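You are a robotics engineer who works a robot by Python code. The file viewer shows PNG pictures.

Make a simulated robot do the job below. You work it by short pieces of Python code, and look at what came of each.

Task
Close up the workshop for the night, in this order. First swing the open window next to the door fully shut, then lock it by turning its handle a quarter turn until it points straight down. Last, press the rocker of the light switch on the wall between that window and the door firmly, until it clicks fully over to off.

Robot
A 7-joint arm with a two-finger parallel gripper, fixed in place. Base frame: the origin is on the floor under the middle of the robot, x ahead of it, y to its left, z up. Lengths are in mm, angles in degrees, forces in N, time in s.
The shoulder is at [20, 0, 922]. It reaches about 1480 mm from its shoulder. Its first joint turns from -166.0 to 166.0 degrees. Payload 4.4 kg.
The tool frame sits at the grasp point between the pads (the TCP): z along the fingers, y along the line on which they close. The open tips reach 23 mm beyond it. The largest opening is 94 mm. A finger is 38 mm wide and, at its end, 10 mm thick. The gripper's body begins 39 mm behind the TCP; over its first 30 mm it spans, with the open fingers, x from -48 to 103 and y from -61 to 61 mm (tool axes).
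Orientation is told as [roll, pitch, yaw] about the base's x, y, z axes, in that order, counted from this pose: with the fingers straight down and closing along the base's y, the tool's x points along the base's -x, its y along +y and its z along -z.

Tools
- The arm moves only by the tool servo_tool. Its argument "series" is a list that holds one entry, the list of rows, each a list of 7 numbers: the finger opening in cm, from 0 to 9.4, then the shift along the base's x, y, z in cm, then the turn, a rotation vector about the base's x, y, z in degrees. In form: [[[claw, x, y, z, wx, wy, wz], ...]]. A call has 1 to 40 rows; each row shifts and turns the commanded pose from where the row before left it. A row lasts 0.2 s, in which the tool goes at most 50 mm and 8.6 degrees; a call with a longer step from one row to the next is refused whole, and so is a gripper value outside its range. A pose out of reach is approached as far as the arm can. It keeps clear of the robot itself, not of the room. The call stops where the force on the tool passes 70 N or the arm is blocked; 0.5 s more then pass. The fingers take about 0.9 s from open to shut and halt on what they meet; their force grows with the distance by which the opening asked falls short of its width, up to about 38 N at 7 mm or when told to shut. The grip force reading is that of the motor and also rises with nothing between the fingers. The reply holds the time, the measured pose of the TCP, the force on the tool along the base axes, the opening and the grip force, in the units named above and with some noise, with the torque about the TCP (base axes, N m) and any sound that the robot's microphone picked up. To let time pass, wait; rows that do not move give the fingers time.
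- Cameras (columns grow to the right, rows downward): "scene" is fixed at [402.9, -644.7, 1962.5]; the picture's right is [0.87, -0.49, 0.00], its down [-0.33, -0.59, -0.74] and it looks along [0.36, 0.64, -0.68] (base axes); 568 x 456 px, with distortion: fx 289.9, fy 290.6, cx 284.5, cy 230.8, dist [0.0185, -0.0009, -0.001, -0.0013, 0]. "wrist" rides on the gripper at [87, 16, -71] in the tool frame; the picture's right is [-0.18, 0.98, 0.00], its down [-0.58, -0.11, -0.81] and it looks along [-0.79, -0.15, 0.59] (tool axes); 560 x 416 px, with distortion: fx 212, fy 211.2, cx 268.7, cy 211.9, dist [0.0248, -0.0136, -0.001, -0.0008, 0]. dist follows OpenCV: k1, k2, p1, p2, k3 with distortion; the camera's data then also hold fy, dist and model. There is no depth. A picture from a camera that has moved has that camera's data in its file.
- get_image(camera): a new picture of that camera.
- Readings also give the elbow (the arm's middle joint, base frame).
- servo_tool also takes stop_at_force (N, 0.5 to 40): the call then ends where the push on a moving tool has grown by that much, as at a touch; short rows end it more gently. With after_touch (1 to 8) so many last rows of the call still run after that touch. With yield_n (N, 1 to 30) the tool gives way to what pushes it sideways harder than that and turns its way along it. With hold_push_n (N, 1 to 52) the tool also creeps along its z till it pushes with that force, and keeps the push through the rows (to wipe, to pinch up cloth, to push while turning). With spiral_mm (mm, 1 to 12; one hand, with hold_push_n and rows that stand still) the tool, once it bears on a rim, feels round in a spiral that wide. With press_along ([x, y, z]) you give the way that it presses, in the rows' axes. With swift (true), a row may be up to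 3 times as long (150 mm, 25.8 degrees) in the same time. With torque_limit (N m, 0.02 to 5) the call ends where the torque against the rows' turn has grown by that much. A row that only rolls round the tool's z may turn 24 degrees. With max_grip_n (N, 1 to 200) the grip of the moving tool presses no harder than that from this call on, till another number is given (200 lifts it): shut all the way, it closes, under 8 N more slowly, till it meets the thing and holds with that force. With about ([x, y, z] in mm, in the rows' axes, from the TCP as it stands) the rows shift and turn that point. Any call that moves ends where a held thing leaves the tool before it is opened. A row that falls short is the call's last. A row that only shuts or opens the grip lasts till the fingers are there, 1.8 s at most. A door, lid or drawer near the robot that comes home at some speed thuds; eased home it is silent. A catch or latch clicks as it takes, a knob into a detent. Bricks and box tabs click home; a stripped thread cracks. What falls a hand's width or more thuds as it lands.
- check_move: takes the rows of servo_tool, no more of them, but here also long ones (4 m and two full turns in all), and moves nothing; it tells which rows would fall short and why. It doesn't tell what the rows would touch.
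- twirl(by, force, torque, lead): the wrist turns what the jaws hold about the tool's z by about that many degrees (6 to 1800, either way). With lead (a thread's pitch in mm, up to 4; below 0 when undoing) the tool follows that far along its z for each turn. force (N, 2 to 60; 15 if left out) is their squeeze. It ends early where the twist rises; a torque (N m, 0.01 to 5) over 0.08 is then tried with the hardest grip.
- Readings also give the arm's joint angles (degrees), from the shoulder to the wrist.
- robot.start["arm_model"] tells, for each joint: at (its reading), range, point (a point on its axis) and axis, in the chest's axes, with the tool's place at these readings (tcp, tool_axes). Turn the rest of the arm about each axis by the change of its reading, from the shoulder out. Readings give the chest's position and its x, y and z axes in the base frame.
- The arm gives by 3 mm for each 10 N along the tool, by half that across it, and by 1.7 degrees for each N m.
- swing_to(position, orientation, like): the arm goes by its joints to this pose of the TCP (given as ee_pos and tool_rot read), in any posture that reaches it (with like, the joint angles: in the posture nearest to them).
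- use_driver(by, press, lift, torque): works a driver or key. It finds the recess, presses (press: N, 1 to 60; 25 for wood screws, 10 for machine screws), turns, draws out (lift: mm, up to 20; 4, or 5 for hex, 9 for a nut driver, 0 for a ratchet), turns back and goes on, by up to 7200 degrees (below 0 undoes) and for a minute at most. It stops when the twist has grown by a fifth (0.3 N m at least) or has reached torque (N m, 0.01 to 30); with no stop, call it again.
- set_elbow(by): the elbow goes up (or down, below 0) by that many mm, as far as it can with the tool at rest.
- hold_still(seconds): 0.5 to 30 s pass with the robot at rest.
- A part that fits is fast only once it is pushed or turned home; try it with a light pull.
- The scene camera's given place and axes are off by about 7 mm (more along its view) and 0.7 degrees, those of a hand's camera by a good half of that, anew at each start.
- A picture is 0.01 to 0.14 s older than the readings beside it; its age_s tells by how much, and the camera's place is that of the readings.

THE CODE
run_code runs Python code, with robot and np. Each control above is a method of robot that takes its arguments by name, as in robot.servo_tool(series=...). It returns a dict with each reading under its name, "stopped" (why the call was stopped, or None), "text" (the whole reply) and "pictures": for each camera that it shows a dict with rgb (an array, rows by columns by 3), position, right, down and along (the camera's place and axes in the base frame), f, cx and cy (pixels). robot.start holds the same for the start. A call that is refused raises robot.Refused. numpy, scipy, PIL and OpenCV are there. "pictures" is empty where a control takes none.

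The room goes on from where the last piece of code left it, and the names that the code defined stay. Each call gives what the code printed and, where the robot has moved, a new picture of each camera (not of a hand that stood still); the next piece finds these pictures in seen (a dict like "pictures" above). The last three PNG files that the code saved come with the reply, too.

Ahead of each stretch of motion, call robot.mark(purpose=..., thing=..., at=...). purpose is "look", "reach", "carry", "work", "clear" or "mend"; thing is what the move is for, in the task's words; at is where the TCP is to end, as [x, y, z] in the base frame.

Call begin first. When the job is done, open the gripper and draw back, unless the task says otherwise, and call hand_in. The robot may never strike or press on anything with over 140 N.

Request:
begin()

```text
The code runs in /workdir/runs/start0.
t: 0.0
ee_pos: [414.6, -335.5, 1685.3]
tool_rot: [0.1, 0.0, 0.0]
wrist_force: [-0.5, 0.6, 0.4]
ft_torque: [0.0, 0.0, 0.02]
finger_gap: 93.7
grasp_force: 0.1
joint angles: [40.4, -5.1, -6.6, 81.4, 0.0, 110.3, -40.4]
elbow: [-19.4, 32.6, 1599.6]
chest position: [-0.0, 0.3, 922.2]
chest axes: [[1.0, 0.0, 0.0], [0.0, 1.0, 0.0], [0.0, 0.0, 1.0]]
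at 0 s; pictures: scene, wrist
```

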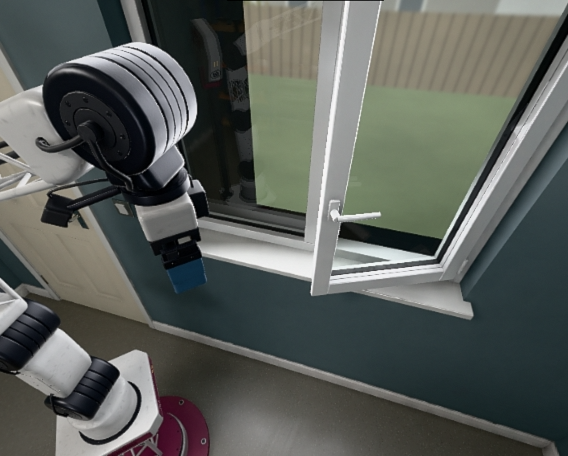

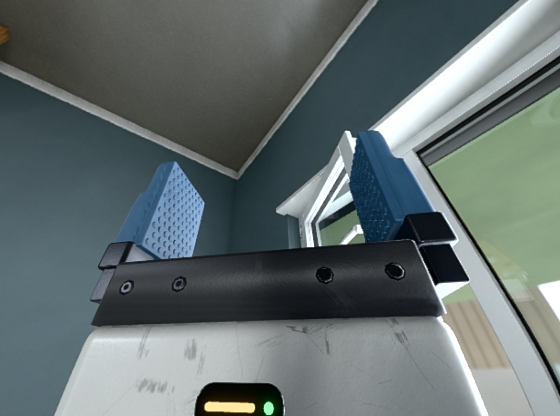

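```python
import cv2, json
from PIL import Image
S=robot.start
print(S.keys())
print(S['arm_model'])
for k,p in S['pictures'].items():
    print(k,{a:b for a,b in p.items() if a!='rgb'})
def up(p,name,box=None,s=3):
    im=p['rgb']
    if box: im=im[box[1]:box[3],box[0]:box[2]]
    Image.fromarray(cv2.resize(im,None,fx=s,fy=s,interpolation=cv2.INTER_CUBIC)).save(name)
up(S['pictures']['scene'],'a.png',s=3)
up(S['pictures']['wrist'],'b.png',s=3)
```

```text
dict_keys(['stopped', 'text', 't', 'ee_pos', 'tool_rot', 'wrist_force', 'ft_torque', 'finger_gap', 'grasp_force', 'joint angles', 'elbow', 'chest position', 'chest axes', 'pictures', 'arm_model'])
{'at': [40.44, -5.12, -6.64, 81.42, 0.01, 110.33, -40.43], 'range': [[-164.0, 164.0], [-84.0, 118.0], [-26.0, 95.0], [2.0, 147.0], [-164.0, 164.0], [-115.0, 115.0], [-172.0, 172.0]], 'point': [[20.0, 0.0, -221.9], [20.0, 0.0, 0.0], [-3.0, 19.6, 336.7], [-18.9, 33.1, 677.5], [110.7, -77.3, 792.8], [413.5, -335.4, 940.2], [413.5, -335.4, 870.2]], 'axis': [[0.0, 0.0, -1.0], [0.6486, 0.7611, 0.0], [0.6486, 0.7611, 0.0], [0.6486, 0.7611, 0.0], [0.7137, -0.6082, 0.3475], [0.6486, 0.7611, 0.0001], [0.0001, 0.0001, -1.0]], 'slides': [False, False, False, False, False, False, False], 'tcp': [413.5, -335.3, 763.2], 'tool_axes': [[-1.0, 0.0, -0.0001], [0.0, 1.0, 0.0001], [0.0001, 0.0001, -1.0]]}
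scene {'position': array([ 402.9, -644.7, 1962.5]), 'right': array([ 0.8729, -0.4879,  0.    ]), 'down': array([-0.3306, -0.5914, -0.7355]), 'along': array([ 0.3589,  0.642 , -0.6775]), 'f': 289.9, 'cx': 284.5, 'cy': 230.8, 'fy': 290.6, 'dist': array([ 0.0185, -0.0009, -0.001 , -0.0013,  0.    ]), 'model': 'radial', 'age_s': 0.085}
wrist {'position': array([ 325.9, -320.1, 1757.3]), 'right': array([ 1.844e-01,  9.828e-01, -6.000e-04]), 'down': array([ 0.5809, -0.1085,  0.8067]), 'along': array([ 0.7929, -0.1491, -0.591 ]), 'f': 212.0, 'cx': 268.7, 'cy': 211.9, 'fy': 211.2, 'dist': array([ 0.0248, -0.0136, -0.001 , -0.0008,  0.    ]), 'model': 'radial', 'age_s': 0.022}
at 0 s; pictures: a.png, b.png
```

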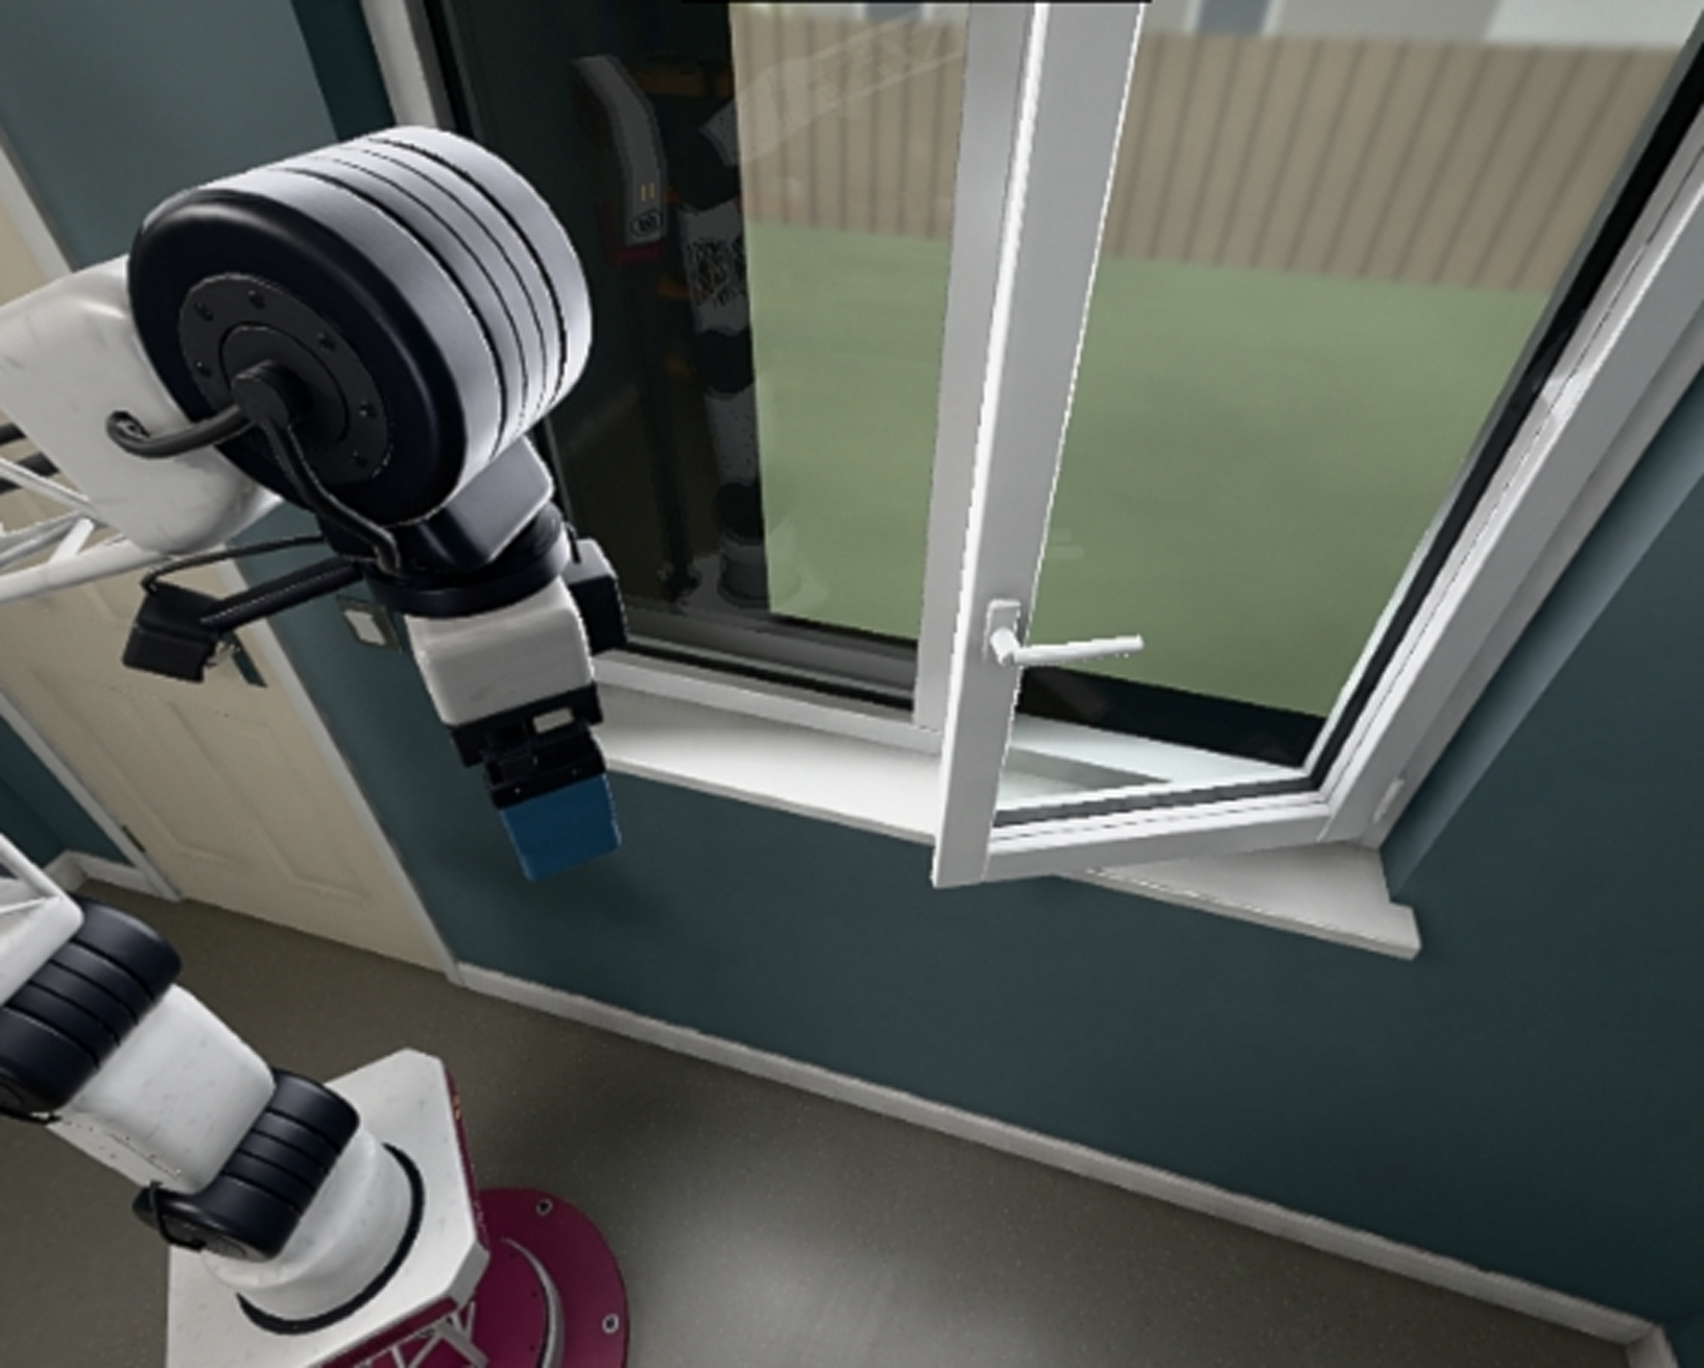

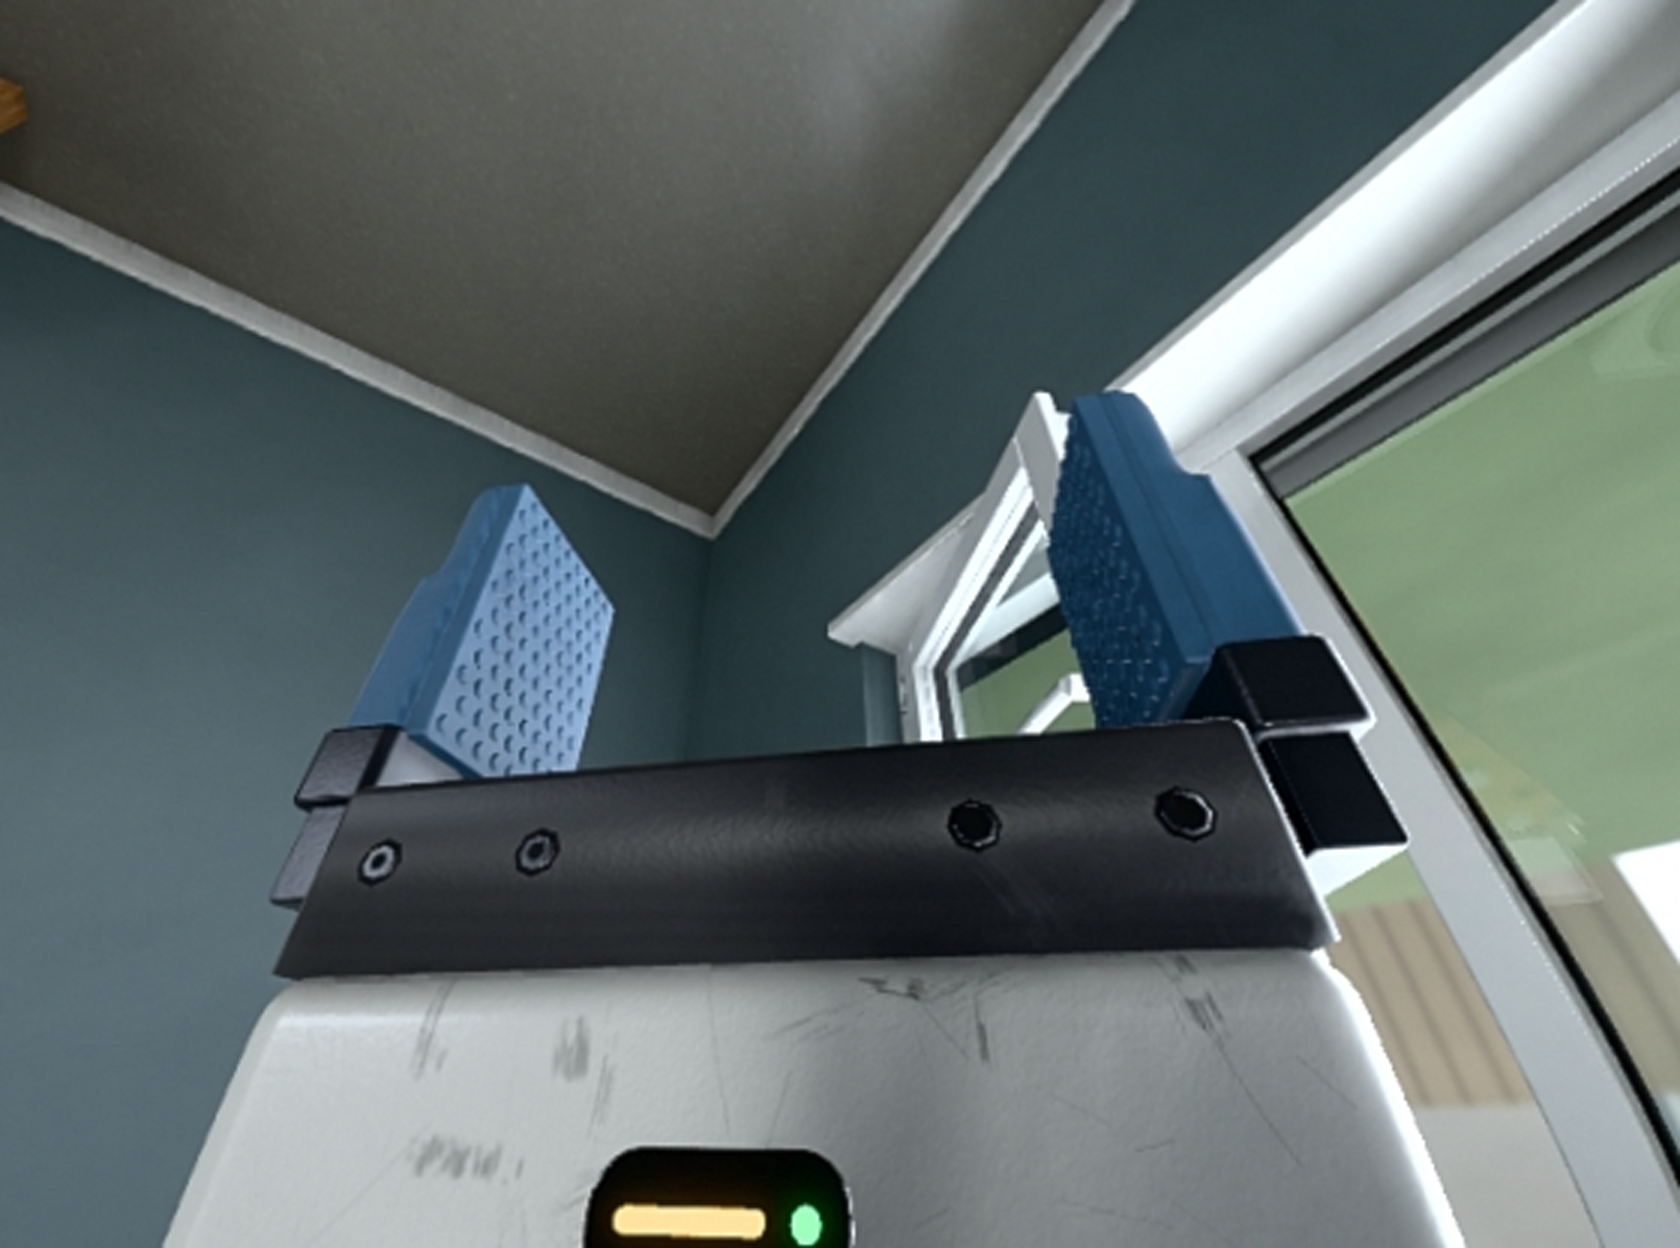

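```python
np.set_printoptions(precision=1,suppress=True)
def K(p): return np.array([[p['f'],0,p['cx']],[0,p['fy'],p['cy']],[0,0,1.]])
def ray(p,uv):
    n=cv2.undistortPoints(np.array([[uv]],float),K(p),np.array(p['dist']))[0,0]
    d=p['right']*n[0]+p['down']*n[1]+p['along']
    return np.array(p['position'],float),d/np.linalg.norm(d)
def proj(p,X):
    X=np.atleast_2d(np.array(X,float))-p['position']
    c=np.stack([X@p['right'],X@p['down'],X@p['along']],1)
    return cv2.projectPoints(c,np.zeros(3),np.zeros(3),K(p),np.array(p['dist']))[0][:,0]
def tri(*rs):
    A=np.zeros((3,3));b=np.zeros(3)
    for o,d in rs:
        M=np.eye(3)-np.outer(d,d);A+=M;b+=M@o
    X=np.linalg.solve(A,b)
    return X,[round(float(np.linalg.norm(np.cross(X-o,d))),1) for o,d in rs]
def onplane(r,n,c):
    o,d=r;n=np.array(n,float);return o+d*(c-o@n)/(d@n)
sc=S['pictures']['scene'];wr=S['pictures']['wrist']
def u3(x,y,s=3,b=(0,0)): return ((x+.5)/s-.5+b[0],(y+.5)/s-.5+b[1])
for q in [(460,985),(1000,1148),(1645,1352),(180,900)]: print('floor sc',onplane(ray(sc,u3(*q)),[0,0,1],0))
for q in [(714,514),(1108,0),(0,180),(900,270)]: print('floor wr',onplane(ray(wr,u3(*q)),[0,0,1],0))
print('sill end',tri(ray(sc,u3(1420,946)),ray(wr,u3(829,630))))
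print('sash corner',tri(ray(sc,u3(936,886)),ray(wr,u3(1036,393))))
print('handle',tri(ray(sc,u3(1008,655)),ray(wr,u3(1070,682))))
up(sc,'a.png',(290,170,480,330),8)
up(wr,'b.png',(265,115,400,255),9)
up(sc,'c.png',(60,170,170,260),10)
```

```text
floor sc [ 95.9 770.4   0. ]
floor sc [1019.4 -175.9    0. ]
floor sc [ 1835.7 -1018.2     0. ]
floor sc [-488.8 1378.7   -0. ]
floor wr [1864.3 -959.4   -0. ]
floor wr [708.3 209.2  -0. ]
floor wr [  532.3 -2302.3    -0. ]
floor wr [1136.7 -227.     0. ]
sill end (array([1307.7, -468.8, 1003.7]), [11.2, 11.2])
sash corner (array([ 802.2, -141. , 1070.3]), [10.3, 10.3])
handle (array([ 813.9, -189.8, 1466.1]), [5.6, 5.6])
at 0 s; pictures: a.png, b.png, c.png
```

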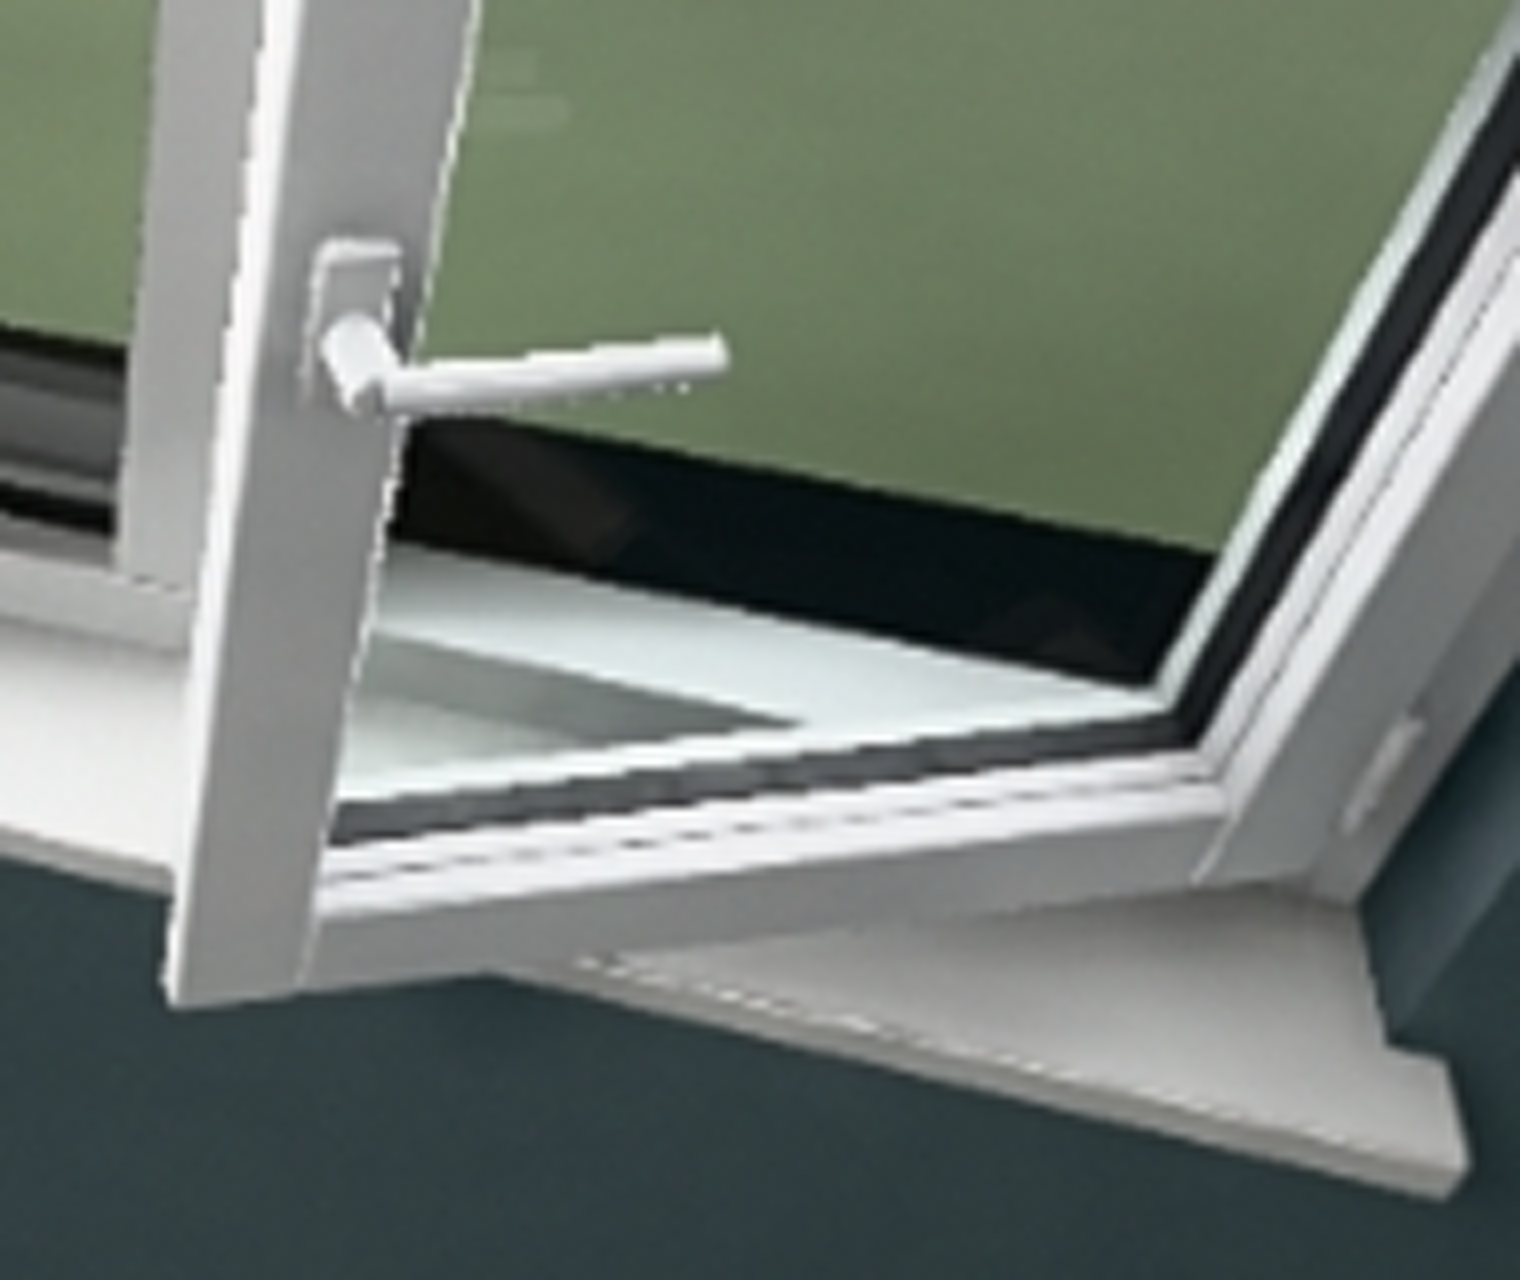

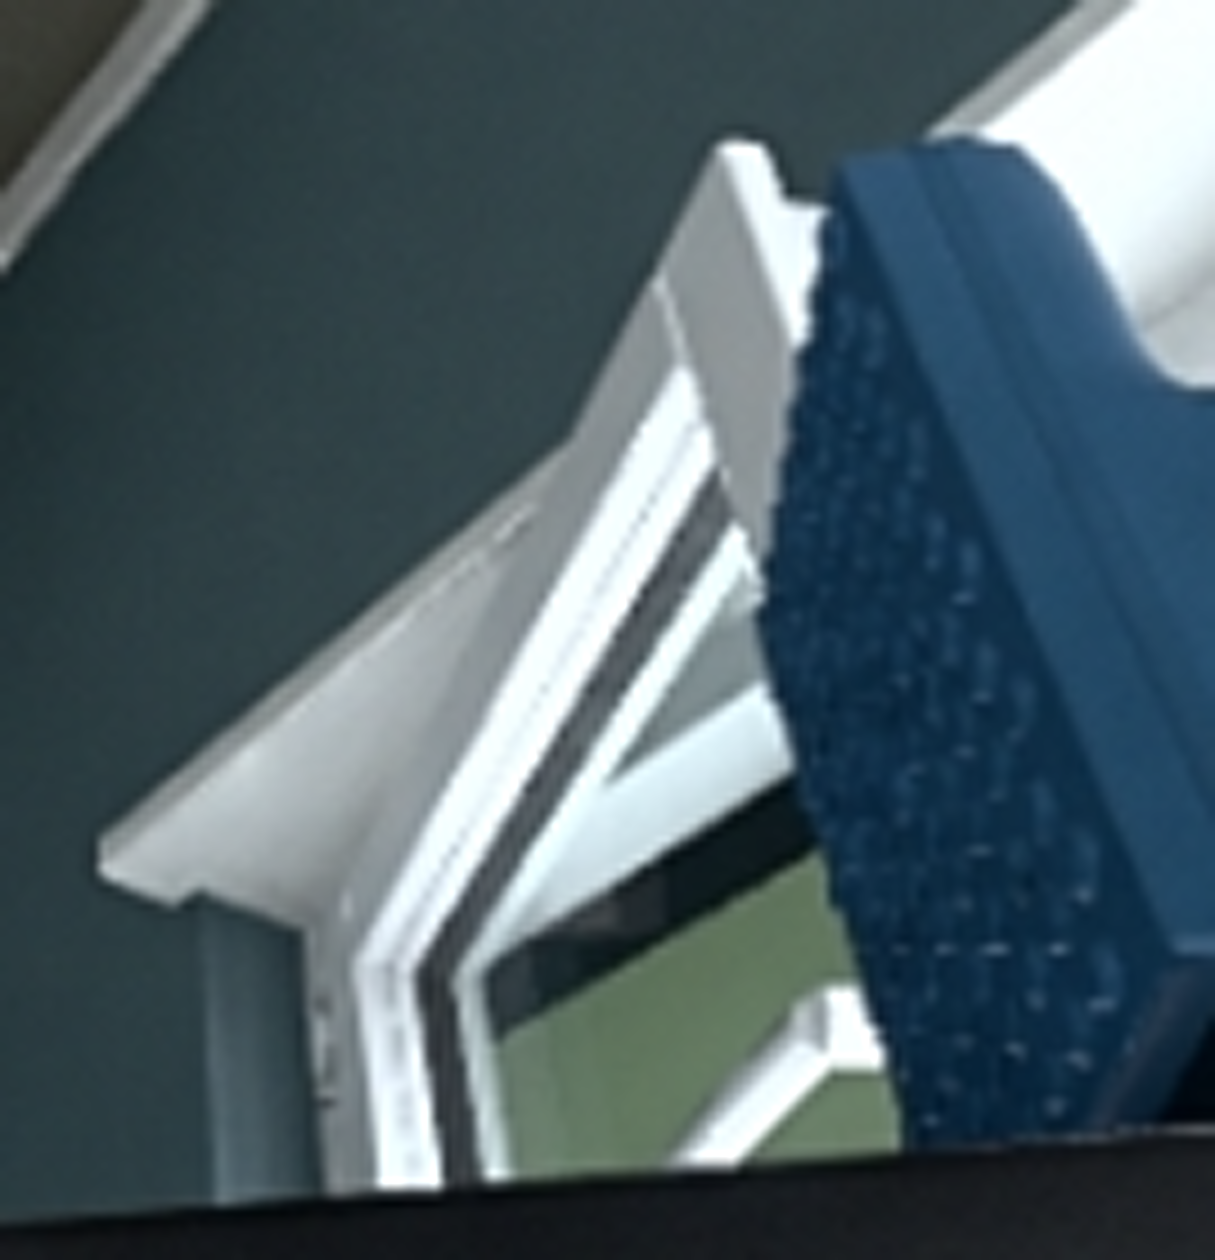

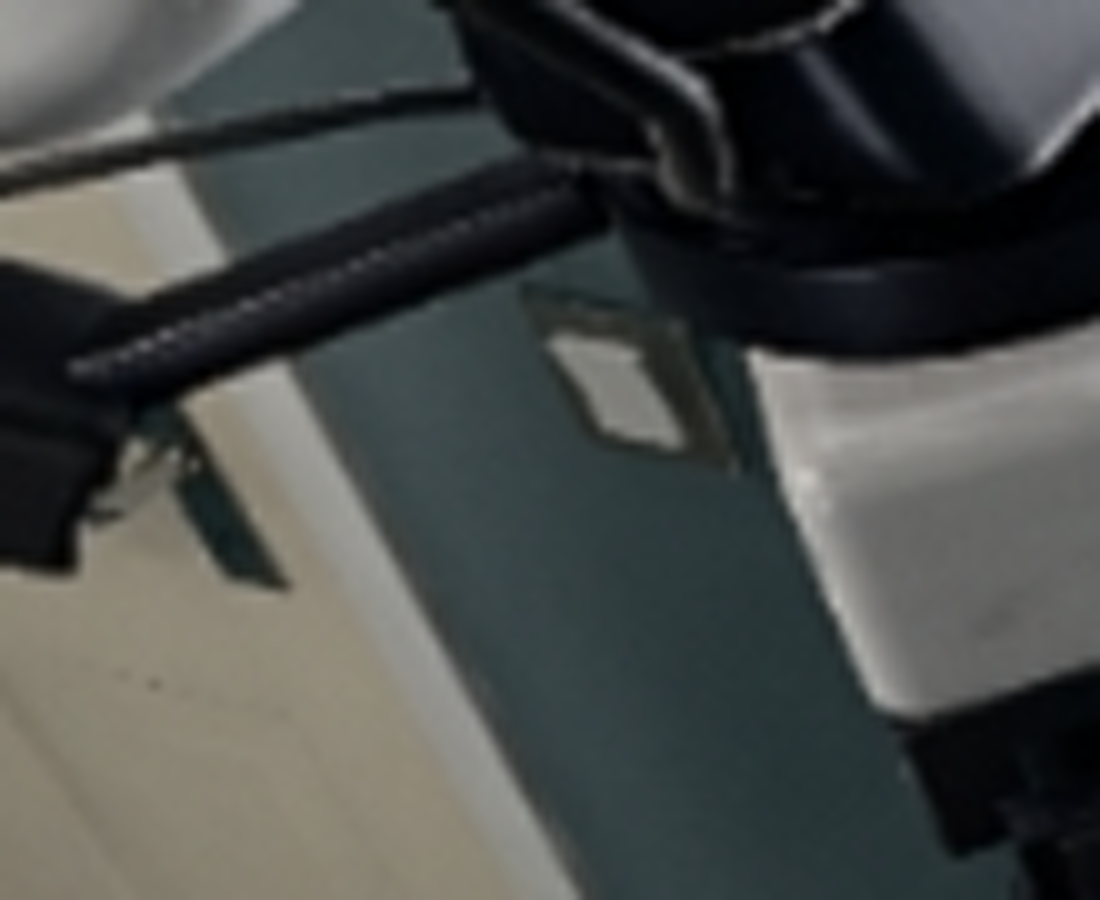

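```python
from scipy.spatial.transform import Rotation as Ro
from scipy.optimize import least_squares
R0=np.diag([-1.,1,-1])
def Rtool(r): return Ro.from_euler('xyz',r['tool_rot'],degrees=True).as_matrix()@R0
def corr(p,e):
    q=dict(p);M=np.stack([p['right'],p['down'],p['along']],1)
    M2=M@Ro.from_rotvec(np.radians(e[:3])).as_matrix()
    q['right'],q['down'],q['along']=M2.T;q['position']=p['position']+M@e[3:6];return q
A=lambda x,y:u3(x,y,8,(290,170));B=lambda x,y:u3(x,y,9,(265,115))
views={'s':sc,'w0':wr}
pts={'sashBL':{'s':A(178,1008),'w0':B(722,142)},
'jB':{'s':A(297,988),'w0':B(655,275)},
'jT':{'s':A(317,918),'w0':B(682,365)},
'inR':{'s':A(1228,812),'w0':B(355,958)},
'sillT':{'s':A(1468,1165),'w0':B(98,868)},
'sillB':{'s':A(1447,1200),'w0':B(100,840)},
'ear':{'s':A(1447,1062),'w0':B(175,908)},
'rev':{'s':A(1388,1043),'w0':B(198,890)},
'revF':{'s':A(1360,905),'w0':B(303,930)},
'hT':{'s':A(1412,720),'w0':B(325,1100)},
'hB':{'s':A(1350,830),'w0':B(320,1005)},
'corner':{'s':u3(1645,1352),'w0':u3(714,514)}}
from scipy.ndimage import map_coordinates, gaussian_filter
def edge(p,a,b,n=30,w=2.5,sign=0):
    g=gaussian_filter(p['rgb'].astype(float).mean(2),0.6)
    a=np.array(a,float);b=np.array(b,float);t=(b-a)/np.linalg.norm(b-a);nn=np.array([-t[1],t[0]])
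    out=[];ss=np.arange(-w,w+.01,.1)
    for f in np.linspace(0,1,n):
        c=a+(b-a)*f
        v=0
        for k in (-1,0,1):
            P=c+k*t+ss[:,None]*nn
            v=v+map_coordinates(g,[P[:,1],P[:,0]],order=3,mode='nearest')
        d=np.gradient(v);d=np.abs(d) if sign==0 else d*sign
        out.append(c+ss[np.argmax(d)]*nn)
    return np.array(out)
def lplane(p,E):
    D=np.array([ray(p,e)[1] for e in E])
    for i in range(3):
        n=np.linalg.svd(D)[2][-1];r=D@n;k=np.abs(r)<2.2*r.std()+1e-9;D=D[k]
    D=D-np.outer(D@n,n)
    M=np.stack([p['right'],p['down'],p['along']],1)
    return D[0]@M,D[-1]@M,r.std()*p['f']
L=[]
def addline(v,kind,a,b,name=''):
    d0,d1,s=lplane(views[v],edge(views[v],a,b));L.append((v,kind,d0,d1,name));print(v,kind,name,round(s,2))
addline('s','v',u3(970,20),u3(919,620),'mullion L')
addline('s','v',u3(1146,10),u3(1038,590),'stile R')
addline('s','v',u3(275,630),u3(450,950),'door frame')
addline('s','v',u3(1690,370),u3(1400,820),'reveal')
addline('s','w',u3(480,991),u3(1620,1345),'floor')
addline('s','w',u3(620,775),u3(920,843),'sillB')
addline('s','w',u3(1100,883),u3(1400,956),'sillB')
addline('w0','w',u3(730,494),u3(1100,12),'floor')
addline('w0','n',u3(20,190),u3(700,507),'floor2')
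addline('w0','w',u3(1120,378),u3(1550,8),'sillB')
addline('w0','v',u3(1290,520),u3(1670,1110),'mullion L')
for v,kind,d0,d1,name in L:
    p=views[v];M=np.stack([p['right'],p['down'],p['along']],1);n=M@np.cross(d0,d1);n/=np.linalg.norm(n)
    print(v,kind,name,np.degrees(np.arcsin(n[2])) if kind=='v' else np.degrees(np.arctan(-n[0]/n[1])))
def cams(x): return {v:corr(p,x[:6] if v[0]=='s' else x[6:12]) for v,p in views.items()}
def BA():
    names=list(pts)
    x0=np.concatenate([np.zeros(12),[-45.5,630]]+[tri(*[ray(views[v],uv) for v,uv in pts[n].items()])[0] for n in names])
    def res(x):
        C=cams(x);r=list(x[:3]/.5)+list(x[3:6]/[5,5,8])+list(x[6:9]/.3)+list(x[9:12]/3)
        for i,n in enumerate(names):
            X=x[14+3*i:17+3*i]
            for v,uv in pts[n].items(): r+=list((proj(C[v],X)[0]-uv)/.7)
            if n=='corner': r.append(X[2]/2)
        a=np.radians(x[12]);dirs={'v':np.array([0,0,1.]),'w':np.array([np.cos(a),np.sin(a),0]),'n':np.array([-np.sin(a),np.cos(a),0])}
        for v,kind,d0,d1,name in L:
            p=C[v];M=np.stack([p['right'],p['down'],p['along']],1);n=M@np.cross(d0,d1)
            r.append(n@dirs[kind]*p['f']/.5)
            if name=='floor':
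                X=onplane((p['position'],M@(d0+d1)),[0,0,1],0);r.append((X@dirs['n']-x[13])/6)
        return np.array(r)
    s=least_squares(res,x0,loss='soft_l1',x_scale='jac')
    return s.x,{n:s.x[14+3*i:17+3*i] for i,n in enumerate(names)},s
x,P,s=BA()
np.set_printoptions(precision=2,suppress=True)
print(x[:14],s.cost,len(s.fun));C=cams(x)
a=np.radians(x[12]);wv=np.array([np.cos(a),np.sin(a),0]);nv=np.array([-np.sin(a),np.cos(a),0])
for n,X in P.items(): print(n,X,round(X@wv),round(X@nv))
print('handle',tri(ray(C['s'],A(362,400)),ray(C['w0'],B(812,1025))))
```

```text
s v mullion L 0.18
s v stile R 0.07
s v door frame 0.03
s v reveal 0.03
s w floor 0.04
s w sillB 0.06
s w sillB 0.04
w0 w floor 0.04
w0 n floor2 0.07
w0 w sillB 0.02
w0 v mullion L 0.83
s v mullion L 0.7493045278000461
s v stile R 0.393176793412782
s v door frame 1.0600505824965412
s v reveal 0.022104171515356253
s w floor -45.690723067017544
s w sillB -45.893025189439975
s w sillB -45.901540334329816
w0 w floor -44.91518881838377
w0 n floor2 44.82801561170511
w0 w sillB -44.92807525922576
w0 v mullion L 0.045111093851659255
[  0.79  -0.01  -0.85  -3.38  -2.23   4.44  -0.03  -0.29  -0.12  -1.27
   0.45   0.51 -45.   635.38] 7.983589873315907 74
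sashBL [ 792.43 -147.41 1097.02] 665 456
jB [ 838.55 -171.32 1110.9 ] 714 472
jT [ 844.2  -170.03 1157.94] 717 477
inR [1240.87 -315.95 1157.87] 1101 654
sillT [1267.46 -464.26 1058.25] 1225 568
sillB [1271.26 -465.14 1030.22] 1228 570
ear [1306.88 -424.73 1061.24] 1224 624
rev [1287.42 -406.8  1065.11] 1198 623
revF [1351.75 -346.44 1059.16] 1201 711
hT [1293.27 -341.71 1217.35] 1156 673
hB [1297.75 -341.92 1144.93] 1159 676
corner [1883.43 -987.2    -0.11] 2030 634
handle (array([ 794.62, -200.42, 1486.71]), [0.9, 0.9])
at 0 s; pictures: none, as the robot has not moved
```

```python
print('lever end',onplane(ray(C['s'],A(724,353)),[0,0,1],1487))
print('lever start',onplane(ray(C['s'],A(400,393)),[0,0,1],1487))
print('rose',onplane(ray(C['s'],A(350,335)),[0,0,1],1487))
print('sash dir',[onplane(ray(C['s'],A(*q)),[0,0,1],1157) for q in [(317,918),(1228,812)]])
print('switch',onplane(ray(C['s'],u3(618,392,10,(60,170))),nv,630))
def Rz(az,roll=0,tilt=0):
    # tool z level at azimuth az (tilt>0: pointing down); roll 0: camera to the left; roll 90: camera up
    a=np.radians(az);t=np.radians(tilt);z=np.array([np.cos(a)*np.cos(t),np.sin(a)*np.cos(t),-np.sin(t)]);xx=np.array([-np.sin(a),np.cos(a),0])
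    return np.stack([xx,np.cross(z,xx),z],1)@Ro.from_euler('z',roll,degrees=True).as_matrix()
def rows_from(poses,claws):
    out=[]
    for i in range(1,len(poses)):
        c=claws if np.isscalar(claws) else claws[i-1]
        out.append([float(c)]+list(map(float,(poses[i][0]-poses[i-1][0])/10))+list(map(float,Ro.from_matrix(poses[i][1]@poses[i-1][1].T).as_rotvec(degrees=True))))
    return out
cur=S
def pose(r=None):
    r=r or cur;return np.array(r['ee_pos'],float),Rtool(r)
V=lambda *a:np.array(a,float)
seq=[pose(),(V(700,-320,1500),Rz(70)),(V(845,-282,1487),Rz(70)),(V(868,-222,1487),Rz(70)),(V(958,-55,1487),Rz(45)),(V(942,-39,1434),Rz(45,45)),(V(905,-2,1412),Rz(45,90)),(V(820,-90,1412),Rz(45,90)),(V(280,500,1150),Rz(45,90)),(V(335,555,1150),Rz(45,90))]
print(robot.check_move(series=[rows_from(seq,5)])['text'])
AM=S['arm_model']
def FK(q):
    T=np.eye(4);pp=[]
    for i in range(7):
        p=np.array(AM['point'][i]);ax=np.array(AM['axis'][i]);ax=ax/np.linalg.norm(ax)
        pp.append(T[:3,:3]@p+T[:3,3]+[0,0,922.2])
        R=Ro.from_rotvec(ax*np.radians(q[i]-AM['at'][i])).as_matrix()
        M=np.eye(4);M[:3,:3]=R;M[:3,3]=p-R@p;T=T@M
    return T[:3,:3]@np.array(AM['tcp'])+T[:3,3]+[0,0,922.2],T[:3,:3]@np.array(AM['tool_axes']).T,np.array(pp)
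def IK(p,R,q0):
    lo,hi=np.array(AM['range']).T
    def f(q):
        a,b,_=FK(q);return np.concatenate([a-p,5*Ro.from_matrix(b@R.T).as_rotvec(degrees=True),.02*(q-q0)])
    s=least_squares(f,np.clip(q0,lo+.01,hi-.01),bounds=(lo,hi));return s.x,np.abs(s.fun[:6]).max()
def interp(a,b,f): return a[0]+(b[0]-a[0])*f,Ro.from_rotvec(Ro.from_matrix(b[1]@a[1].T).as_rotvec()*f).as_matrix()@a[1]
q=np.array(S['joint angles'])
for a_,b_ in zip(seq[:-1],seq[1:]):
    for f in np.linspace(0,1,7)[1:]:
        q,e=IK(*interp(a_,b_,f),q)
    print(b_[0],q,round(e,2),FK(q)[2][3])
```

```text
lever end [ 915.12 -235.8  1487.  ]
lever start [ 808.16 -202.43 1487.  ]
rose [ 811.68 -170.15 1487.  ]
sash dir [array([ 843.98, -170.25, 1157.  ]), array([1242.24, -315.33, 1157.  ])]
switch [ 266.56  624.37 1150.27]
would fall short: row 8, 9 (row 8: joint 2, 5 at its end (1 is at the shoulder); short by 196.0 mm and 0.0 degrees; another posture of the arm reaches the last pose)
[ 700. -320. 1500.] [ 38.14   8.46   3.27  89.85  86.23 107.75 -12.18] 0.0 [ 150.91 -102.83 1577.43]
[ 845. -282. 1487.] [ 30.4   17.65   2.16  80.05  88.2  100.23 -10.02] 0.0 [ 246.91 -133.13 1545.65]
[ 868. -222. 1487.] [ 26.25  16.85   2.31  80.99  88.9   96.15 -10.21] 0.0 [ 248.83 -112.9  1548.84]
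[ 958.  -55. 1487.] [ 12.5   12.49   3.17  85.93  97.3   58.24 -13.66] 0.0 [ 226.45  -45.81 1564.39]
[ 942.  -39. 1434.] [ 11.64  11.46   3.54  91.77 100.76  58.23  25.16] 0.0 [ 217.8   -40.79 1567.21]
[ 905.   -2. 1412.] [  9.5    8.57   3.1   98.14 103.59  56.88  66.13] 0.0 [ 184.4   -27.55 1577.48]
[ 820.  -90. 1412.] [ 17.69   3.23   3.62 104.09 100.46  64.62  66.7 ] 0.0 [ 122.86  -32.84 1589.36]
[ 280.  500. 1150.] [-57.51 -84.    94.15  94.72 164.    11.41  16.03] 78.09 [-102.66 -192.67 1281.46]
[ 335.  555. 1150.] [-56.24 -73.04  95.    85.96 164.    14.44  15.79] 75.85 [ -64.15 -125.97 1315.82]
at 0 s; pictures: scene, wrist
```

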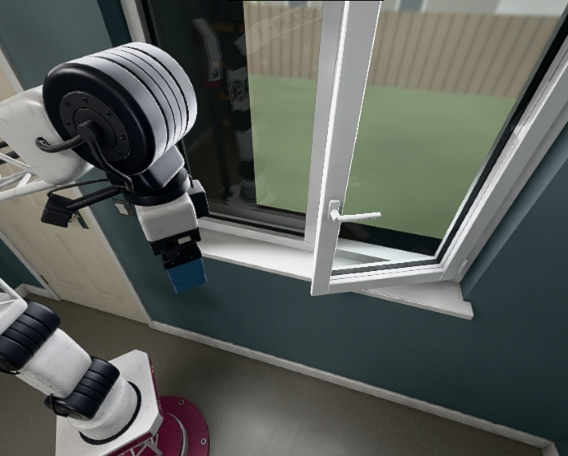

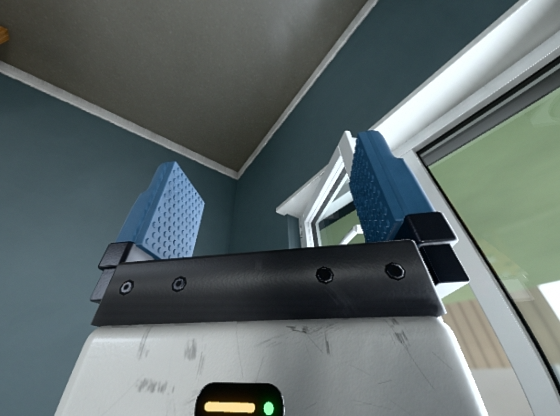

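```python
from scipy.interpolate import CubicSpline
from scipy.spatial.transform import RotationSpline
def dist(a,b,vm,wm): return max(np.linalg.norm(b[0]-a[0])/vm,np.degrees(Ro.from_matrix(b[1]@a[1].T).magnitude())/wm)
def timed(fn,vm=40,wm=7,up_=2,dn=3):
    us=np.linspace(0,1,301);ps=[fn(u) for u in us]
    s=np.concatenate([[0],np.cumsum([dist(a,b,vm,wm) for a,b in zip(ps[:-1],ps[1:])])])
    n=1
    while True:
        w=np.array([min(1,(i+1)/(up_+1),(n-i)/(dn+1)) for i in range(n)])
        if w.sum()>=s[-1]: break
        n+=1
    t=np.concatenate([[0],np.cumsum(w)])/w.sum()*s[-1]
    return [fn(u) for u in np.interp(t,s,us)]
def spline(way):
    t=np.concatenate([[0],np.cumsum([dist(a,b,40,7) for a,b in zip(way[:-1],way[1:])])]);t/=t[-1]
    cs=CubicSpline(t,[w[0] for w in way],bc_type='natural');rs=RotationSpline(t,Ro.from_matrix([w[1] for w in way]))
    return lambda u:(cs(u),rs(u).as_matrix())
def go(poses,claw,**kw):
    global cur
    cur=robot.servo_tool(series=[rows_from(poses,claw)],**kw);print(cur['text']);return cur
W1=(V(735,-318,1490),Rz(70))
ps=timed(spline([pose(),W1]));print(len(ps))
print(robot.check_move(series=[rows_from(ps,6)])['text'])
robot.mark(purpose='reach',thing='window handle',at=[868,-224,1487])
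go(ps,6.0)
w1=robot.get_image(camera='wrist')['pictures']['wrist'];s1=robot.get_image(camera='scene')['pictures']['scene']
up(w1,'a.png');up(s1,'b.png')
```

```text
17
every row is in reach
t: 3.6
ee_pos: [733.5, -318.4, 1489.8]
tool_rot: [89.8, -0.2, -20.2]
wrist_force: [-0.3, -0.9, -0.5]
ft_torque: [0.04, 0.01, 0.0]
finger_gap: 60.0
grasp_force: 0.0
joint angles: [36.6, 9.8, 4.9, 87.0, 86.4, 106.0, -12.4]
elbow: [175.2, -114.0, 1573.3]
joints allow a turn about the tool's z of: [180.0, -160.0]
chest position: [-0.0, 0.3, 922.2]
chest axes: [[1.0, 0.0, 0.0], [0.0, 1.0, 0.0], [0.0, 0.0, 1.0]]
at 4 s; pictures: scene, wrist, a.png, b.png
```

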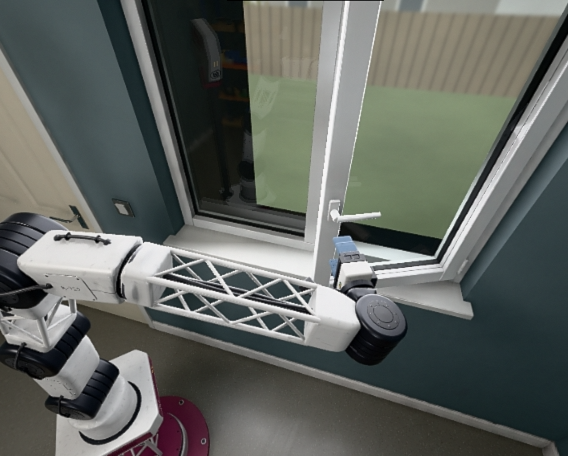

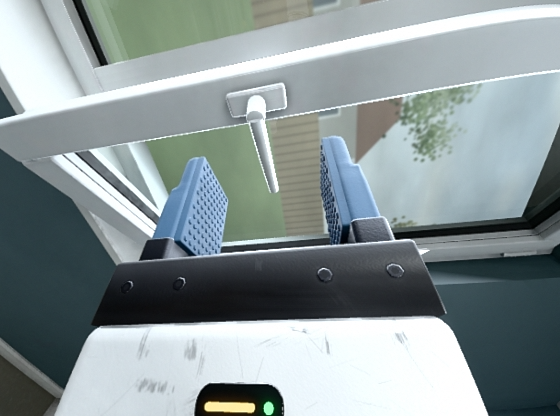

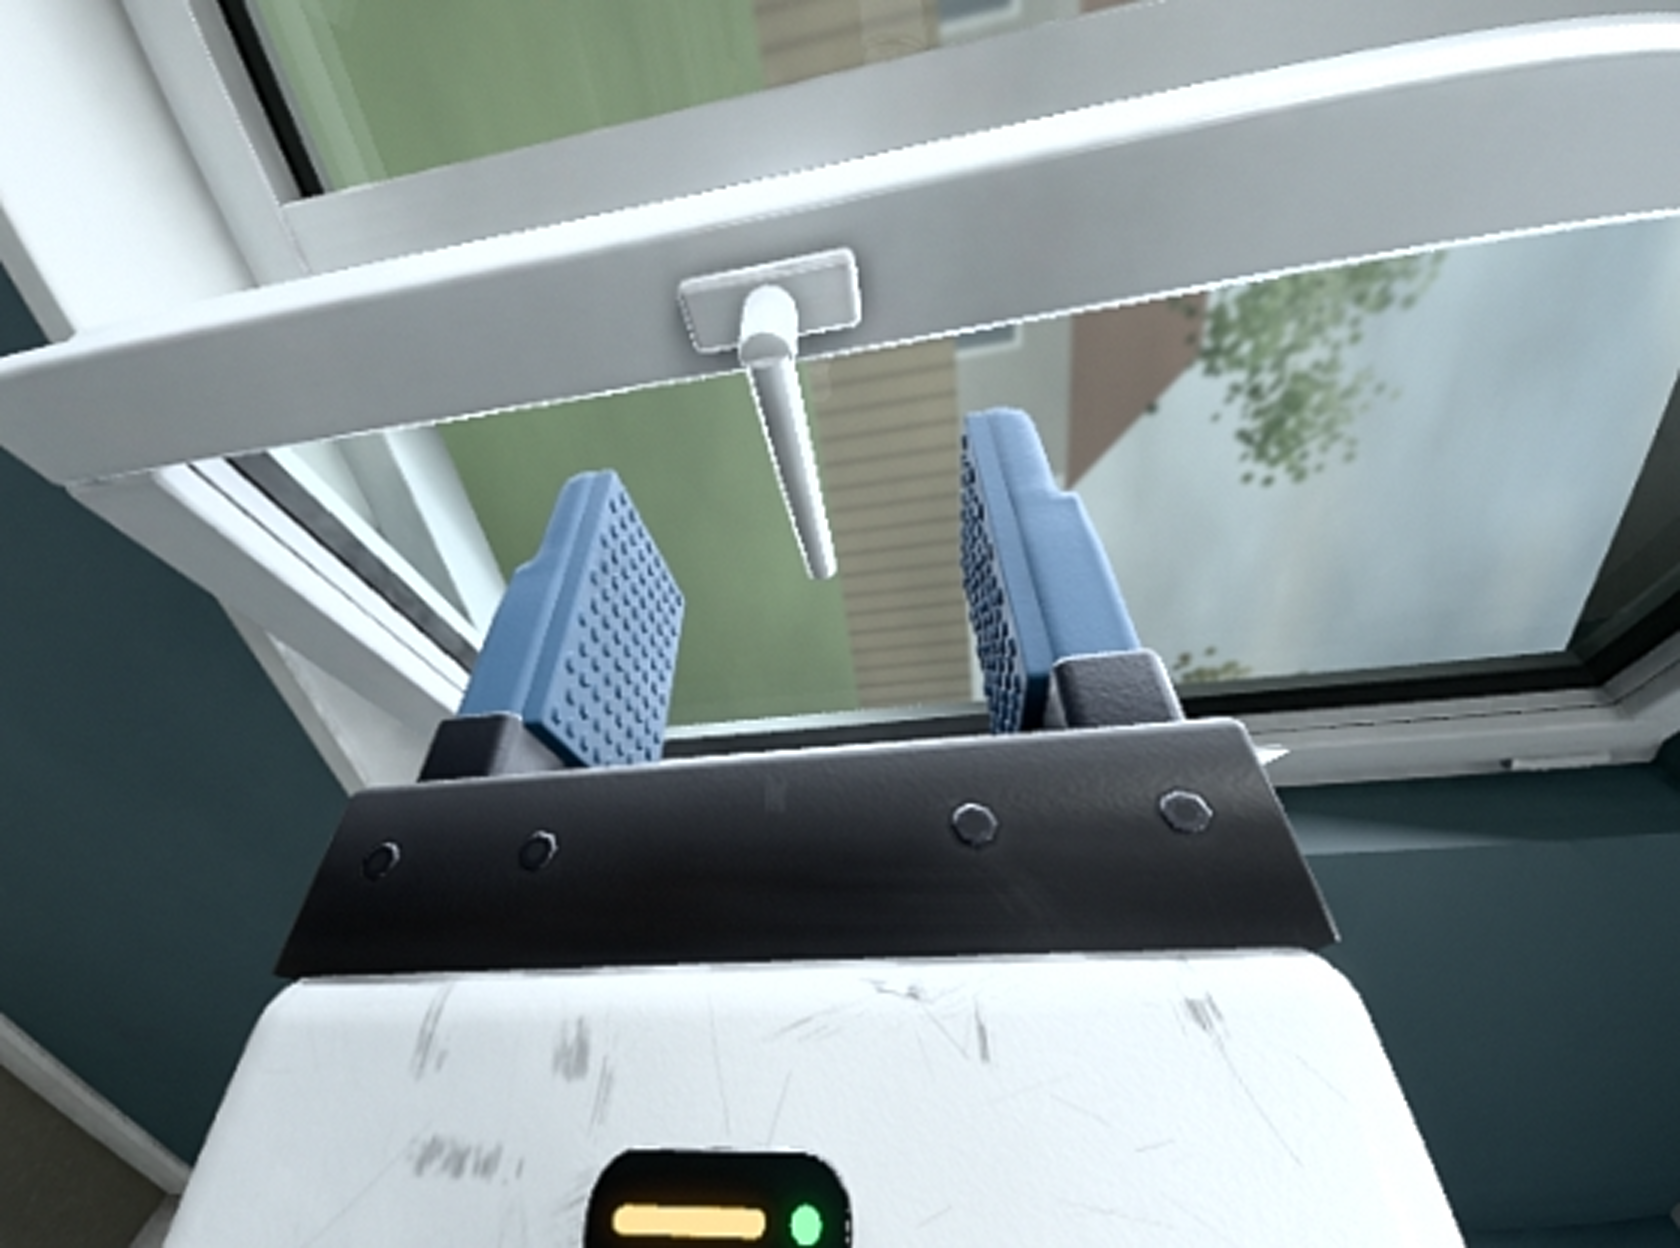

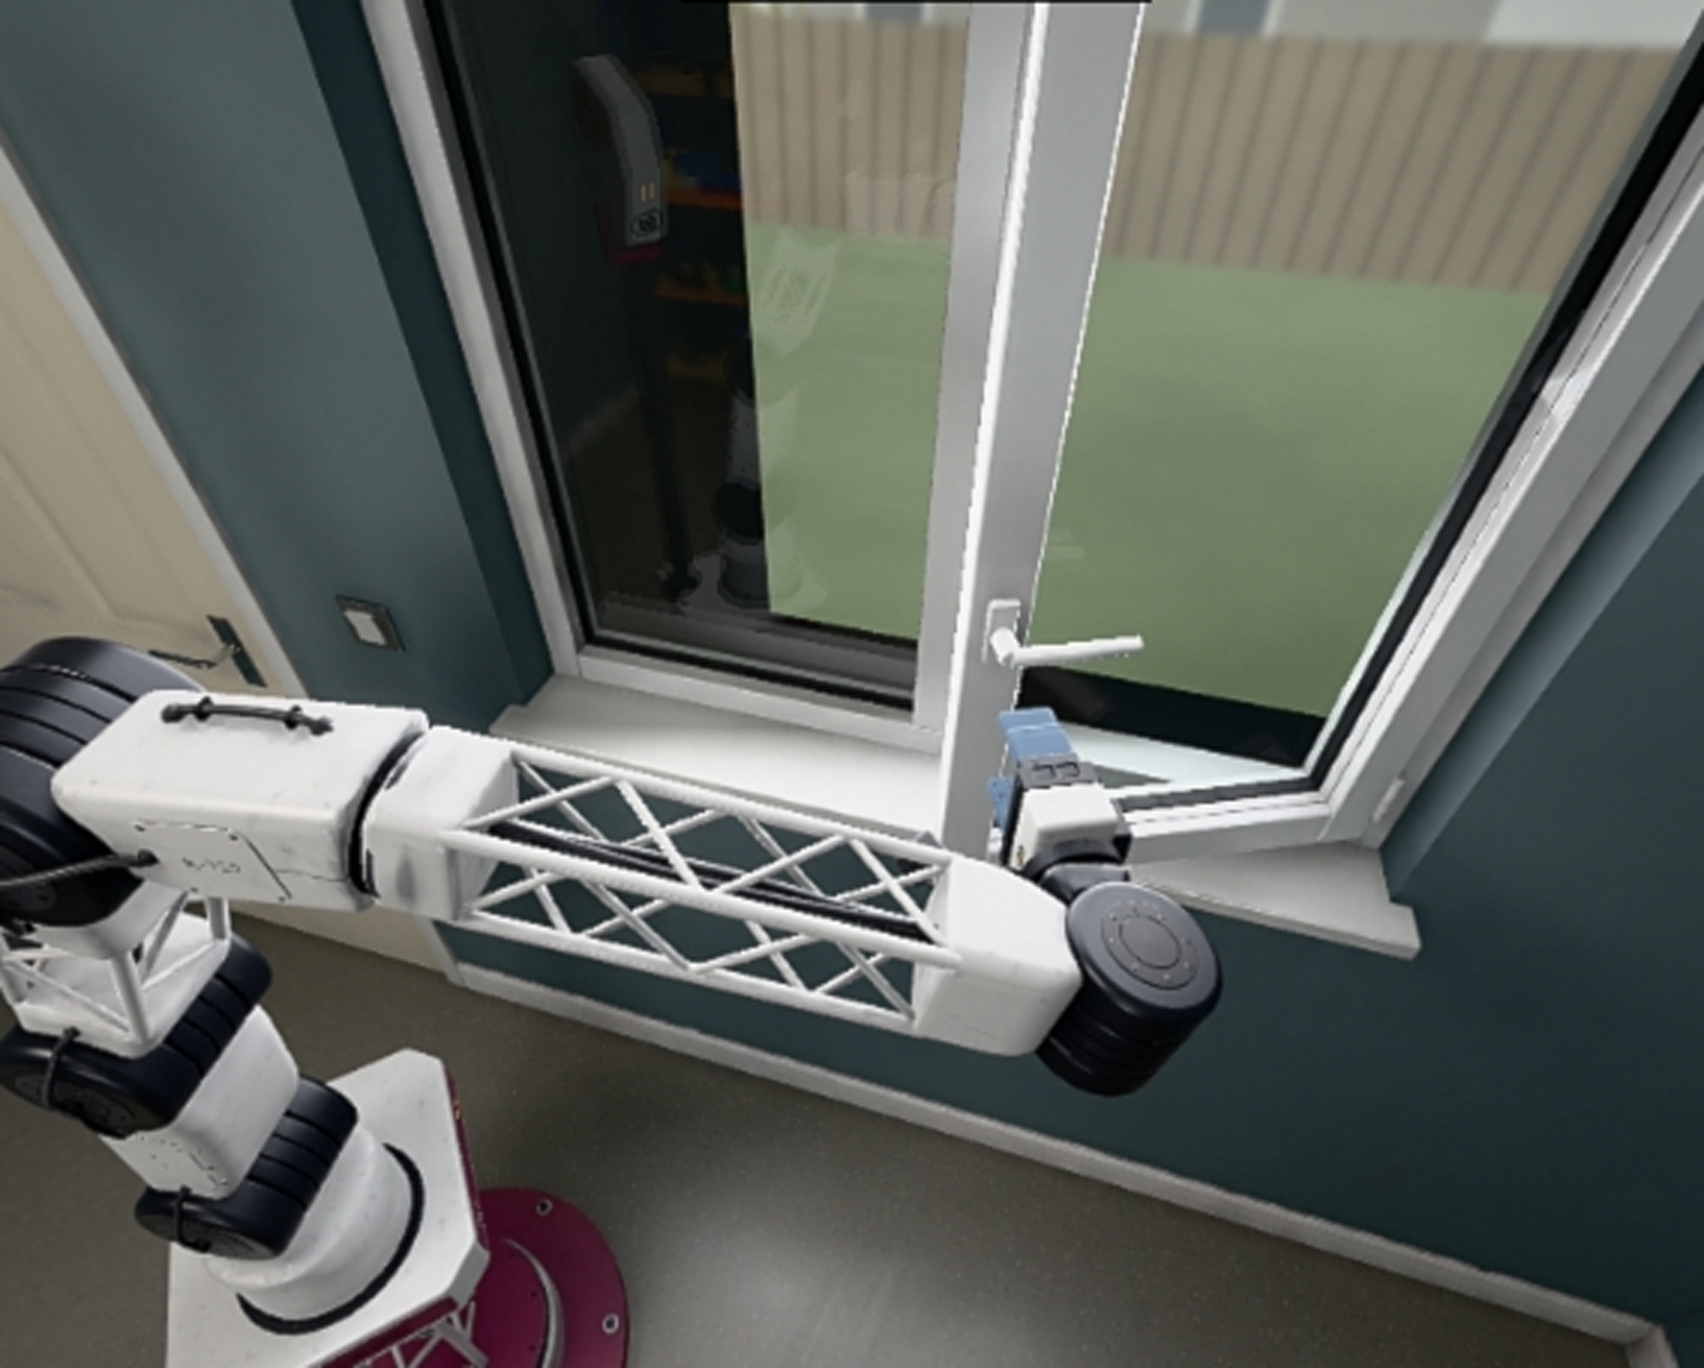

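```python
up(w1,'a.png',(210,70,310,205),10)
up(s1,'b.png',(320,190,390,270),16)
up(w1,'c.png',(0,50,150,280),6)
```

```text
at 4 s; pictures: a.png, b.png, c.png
```

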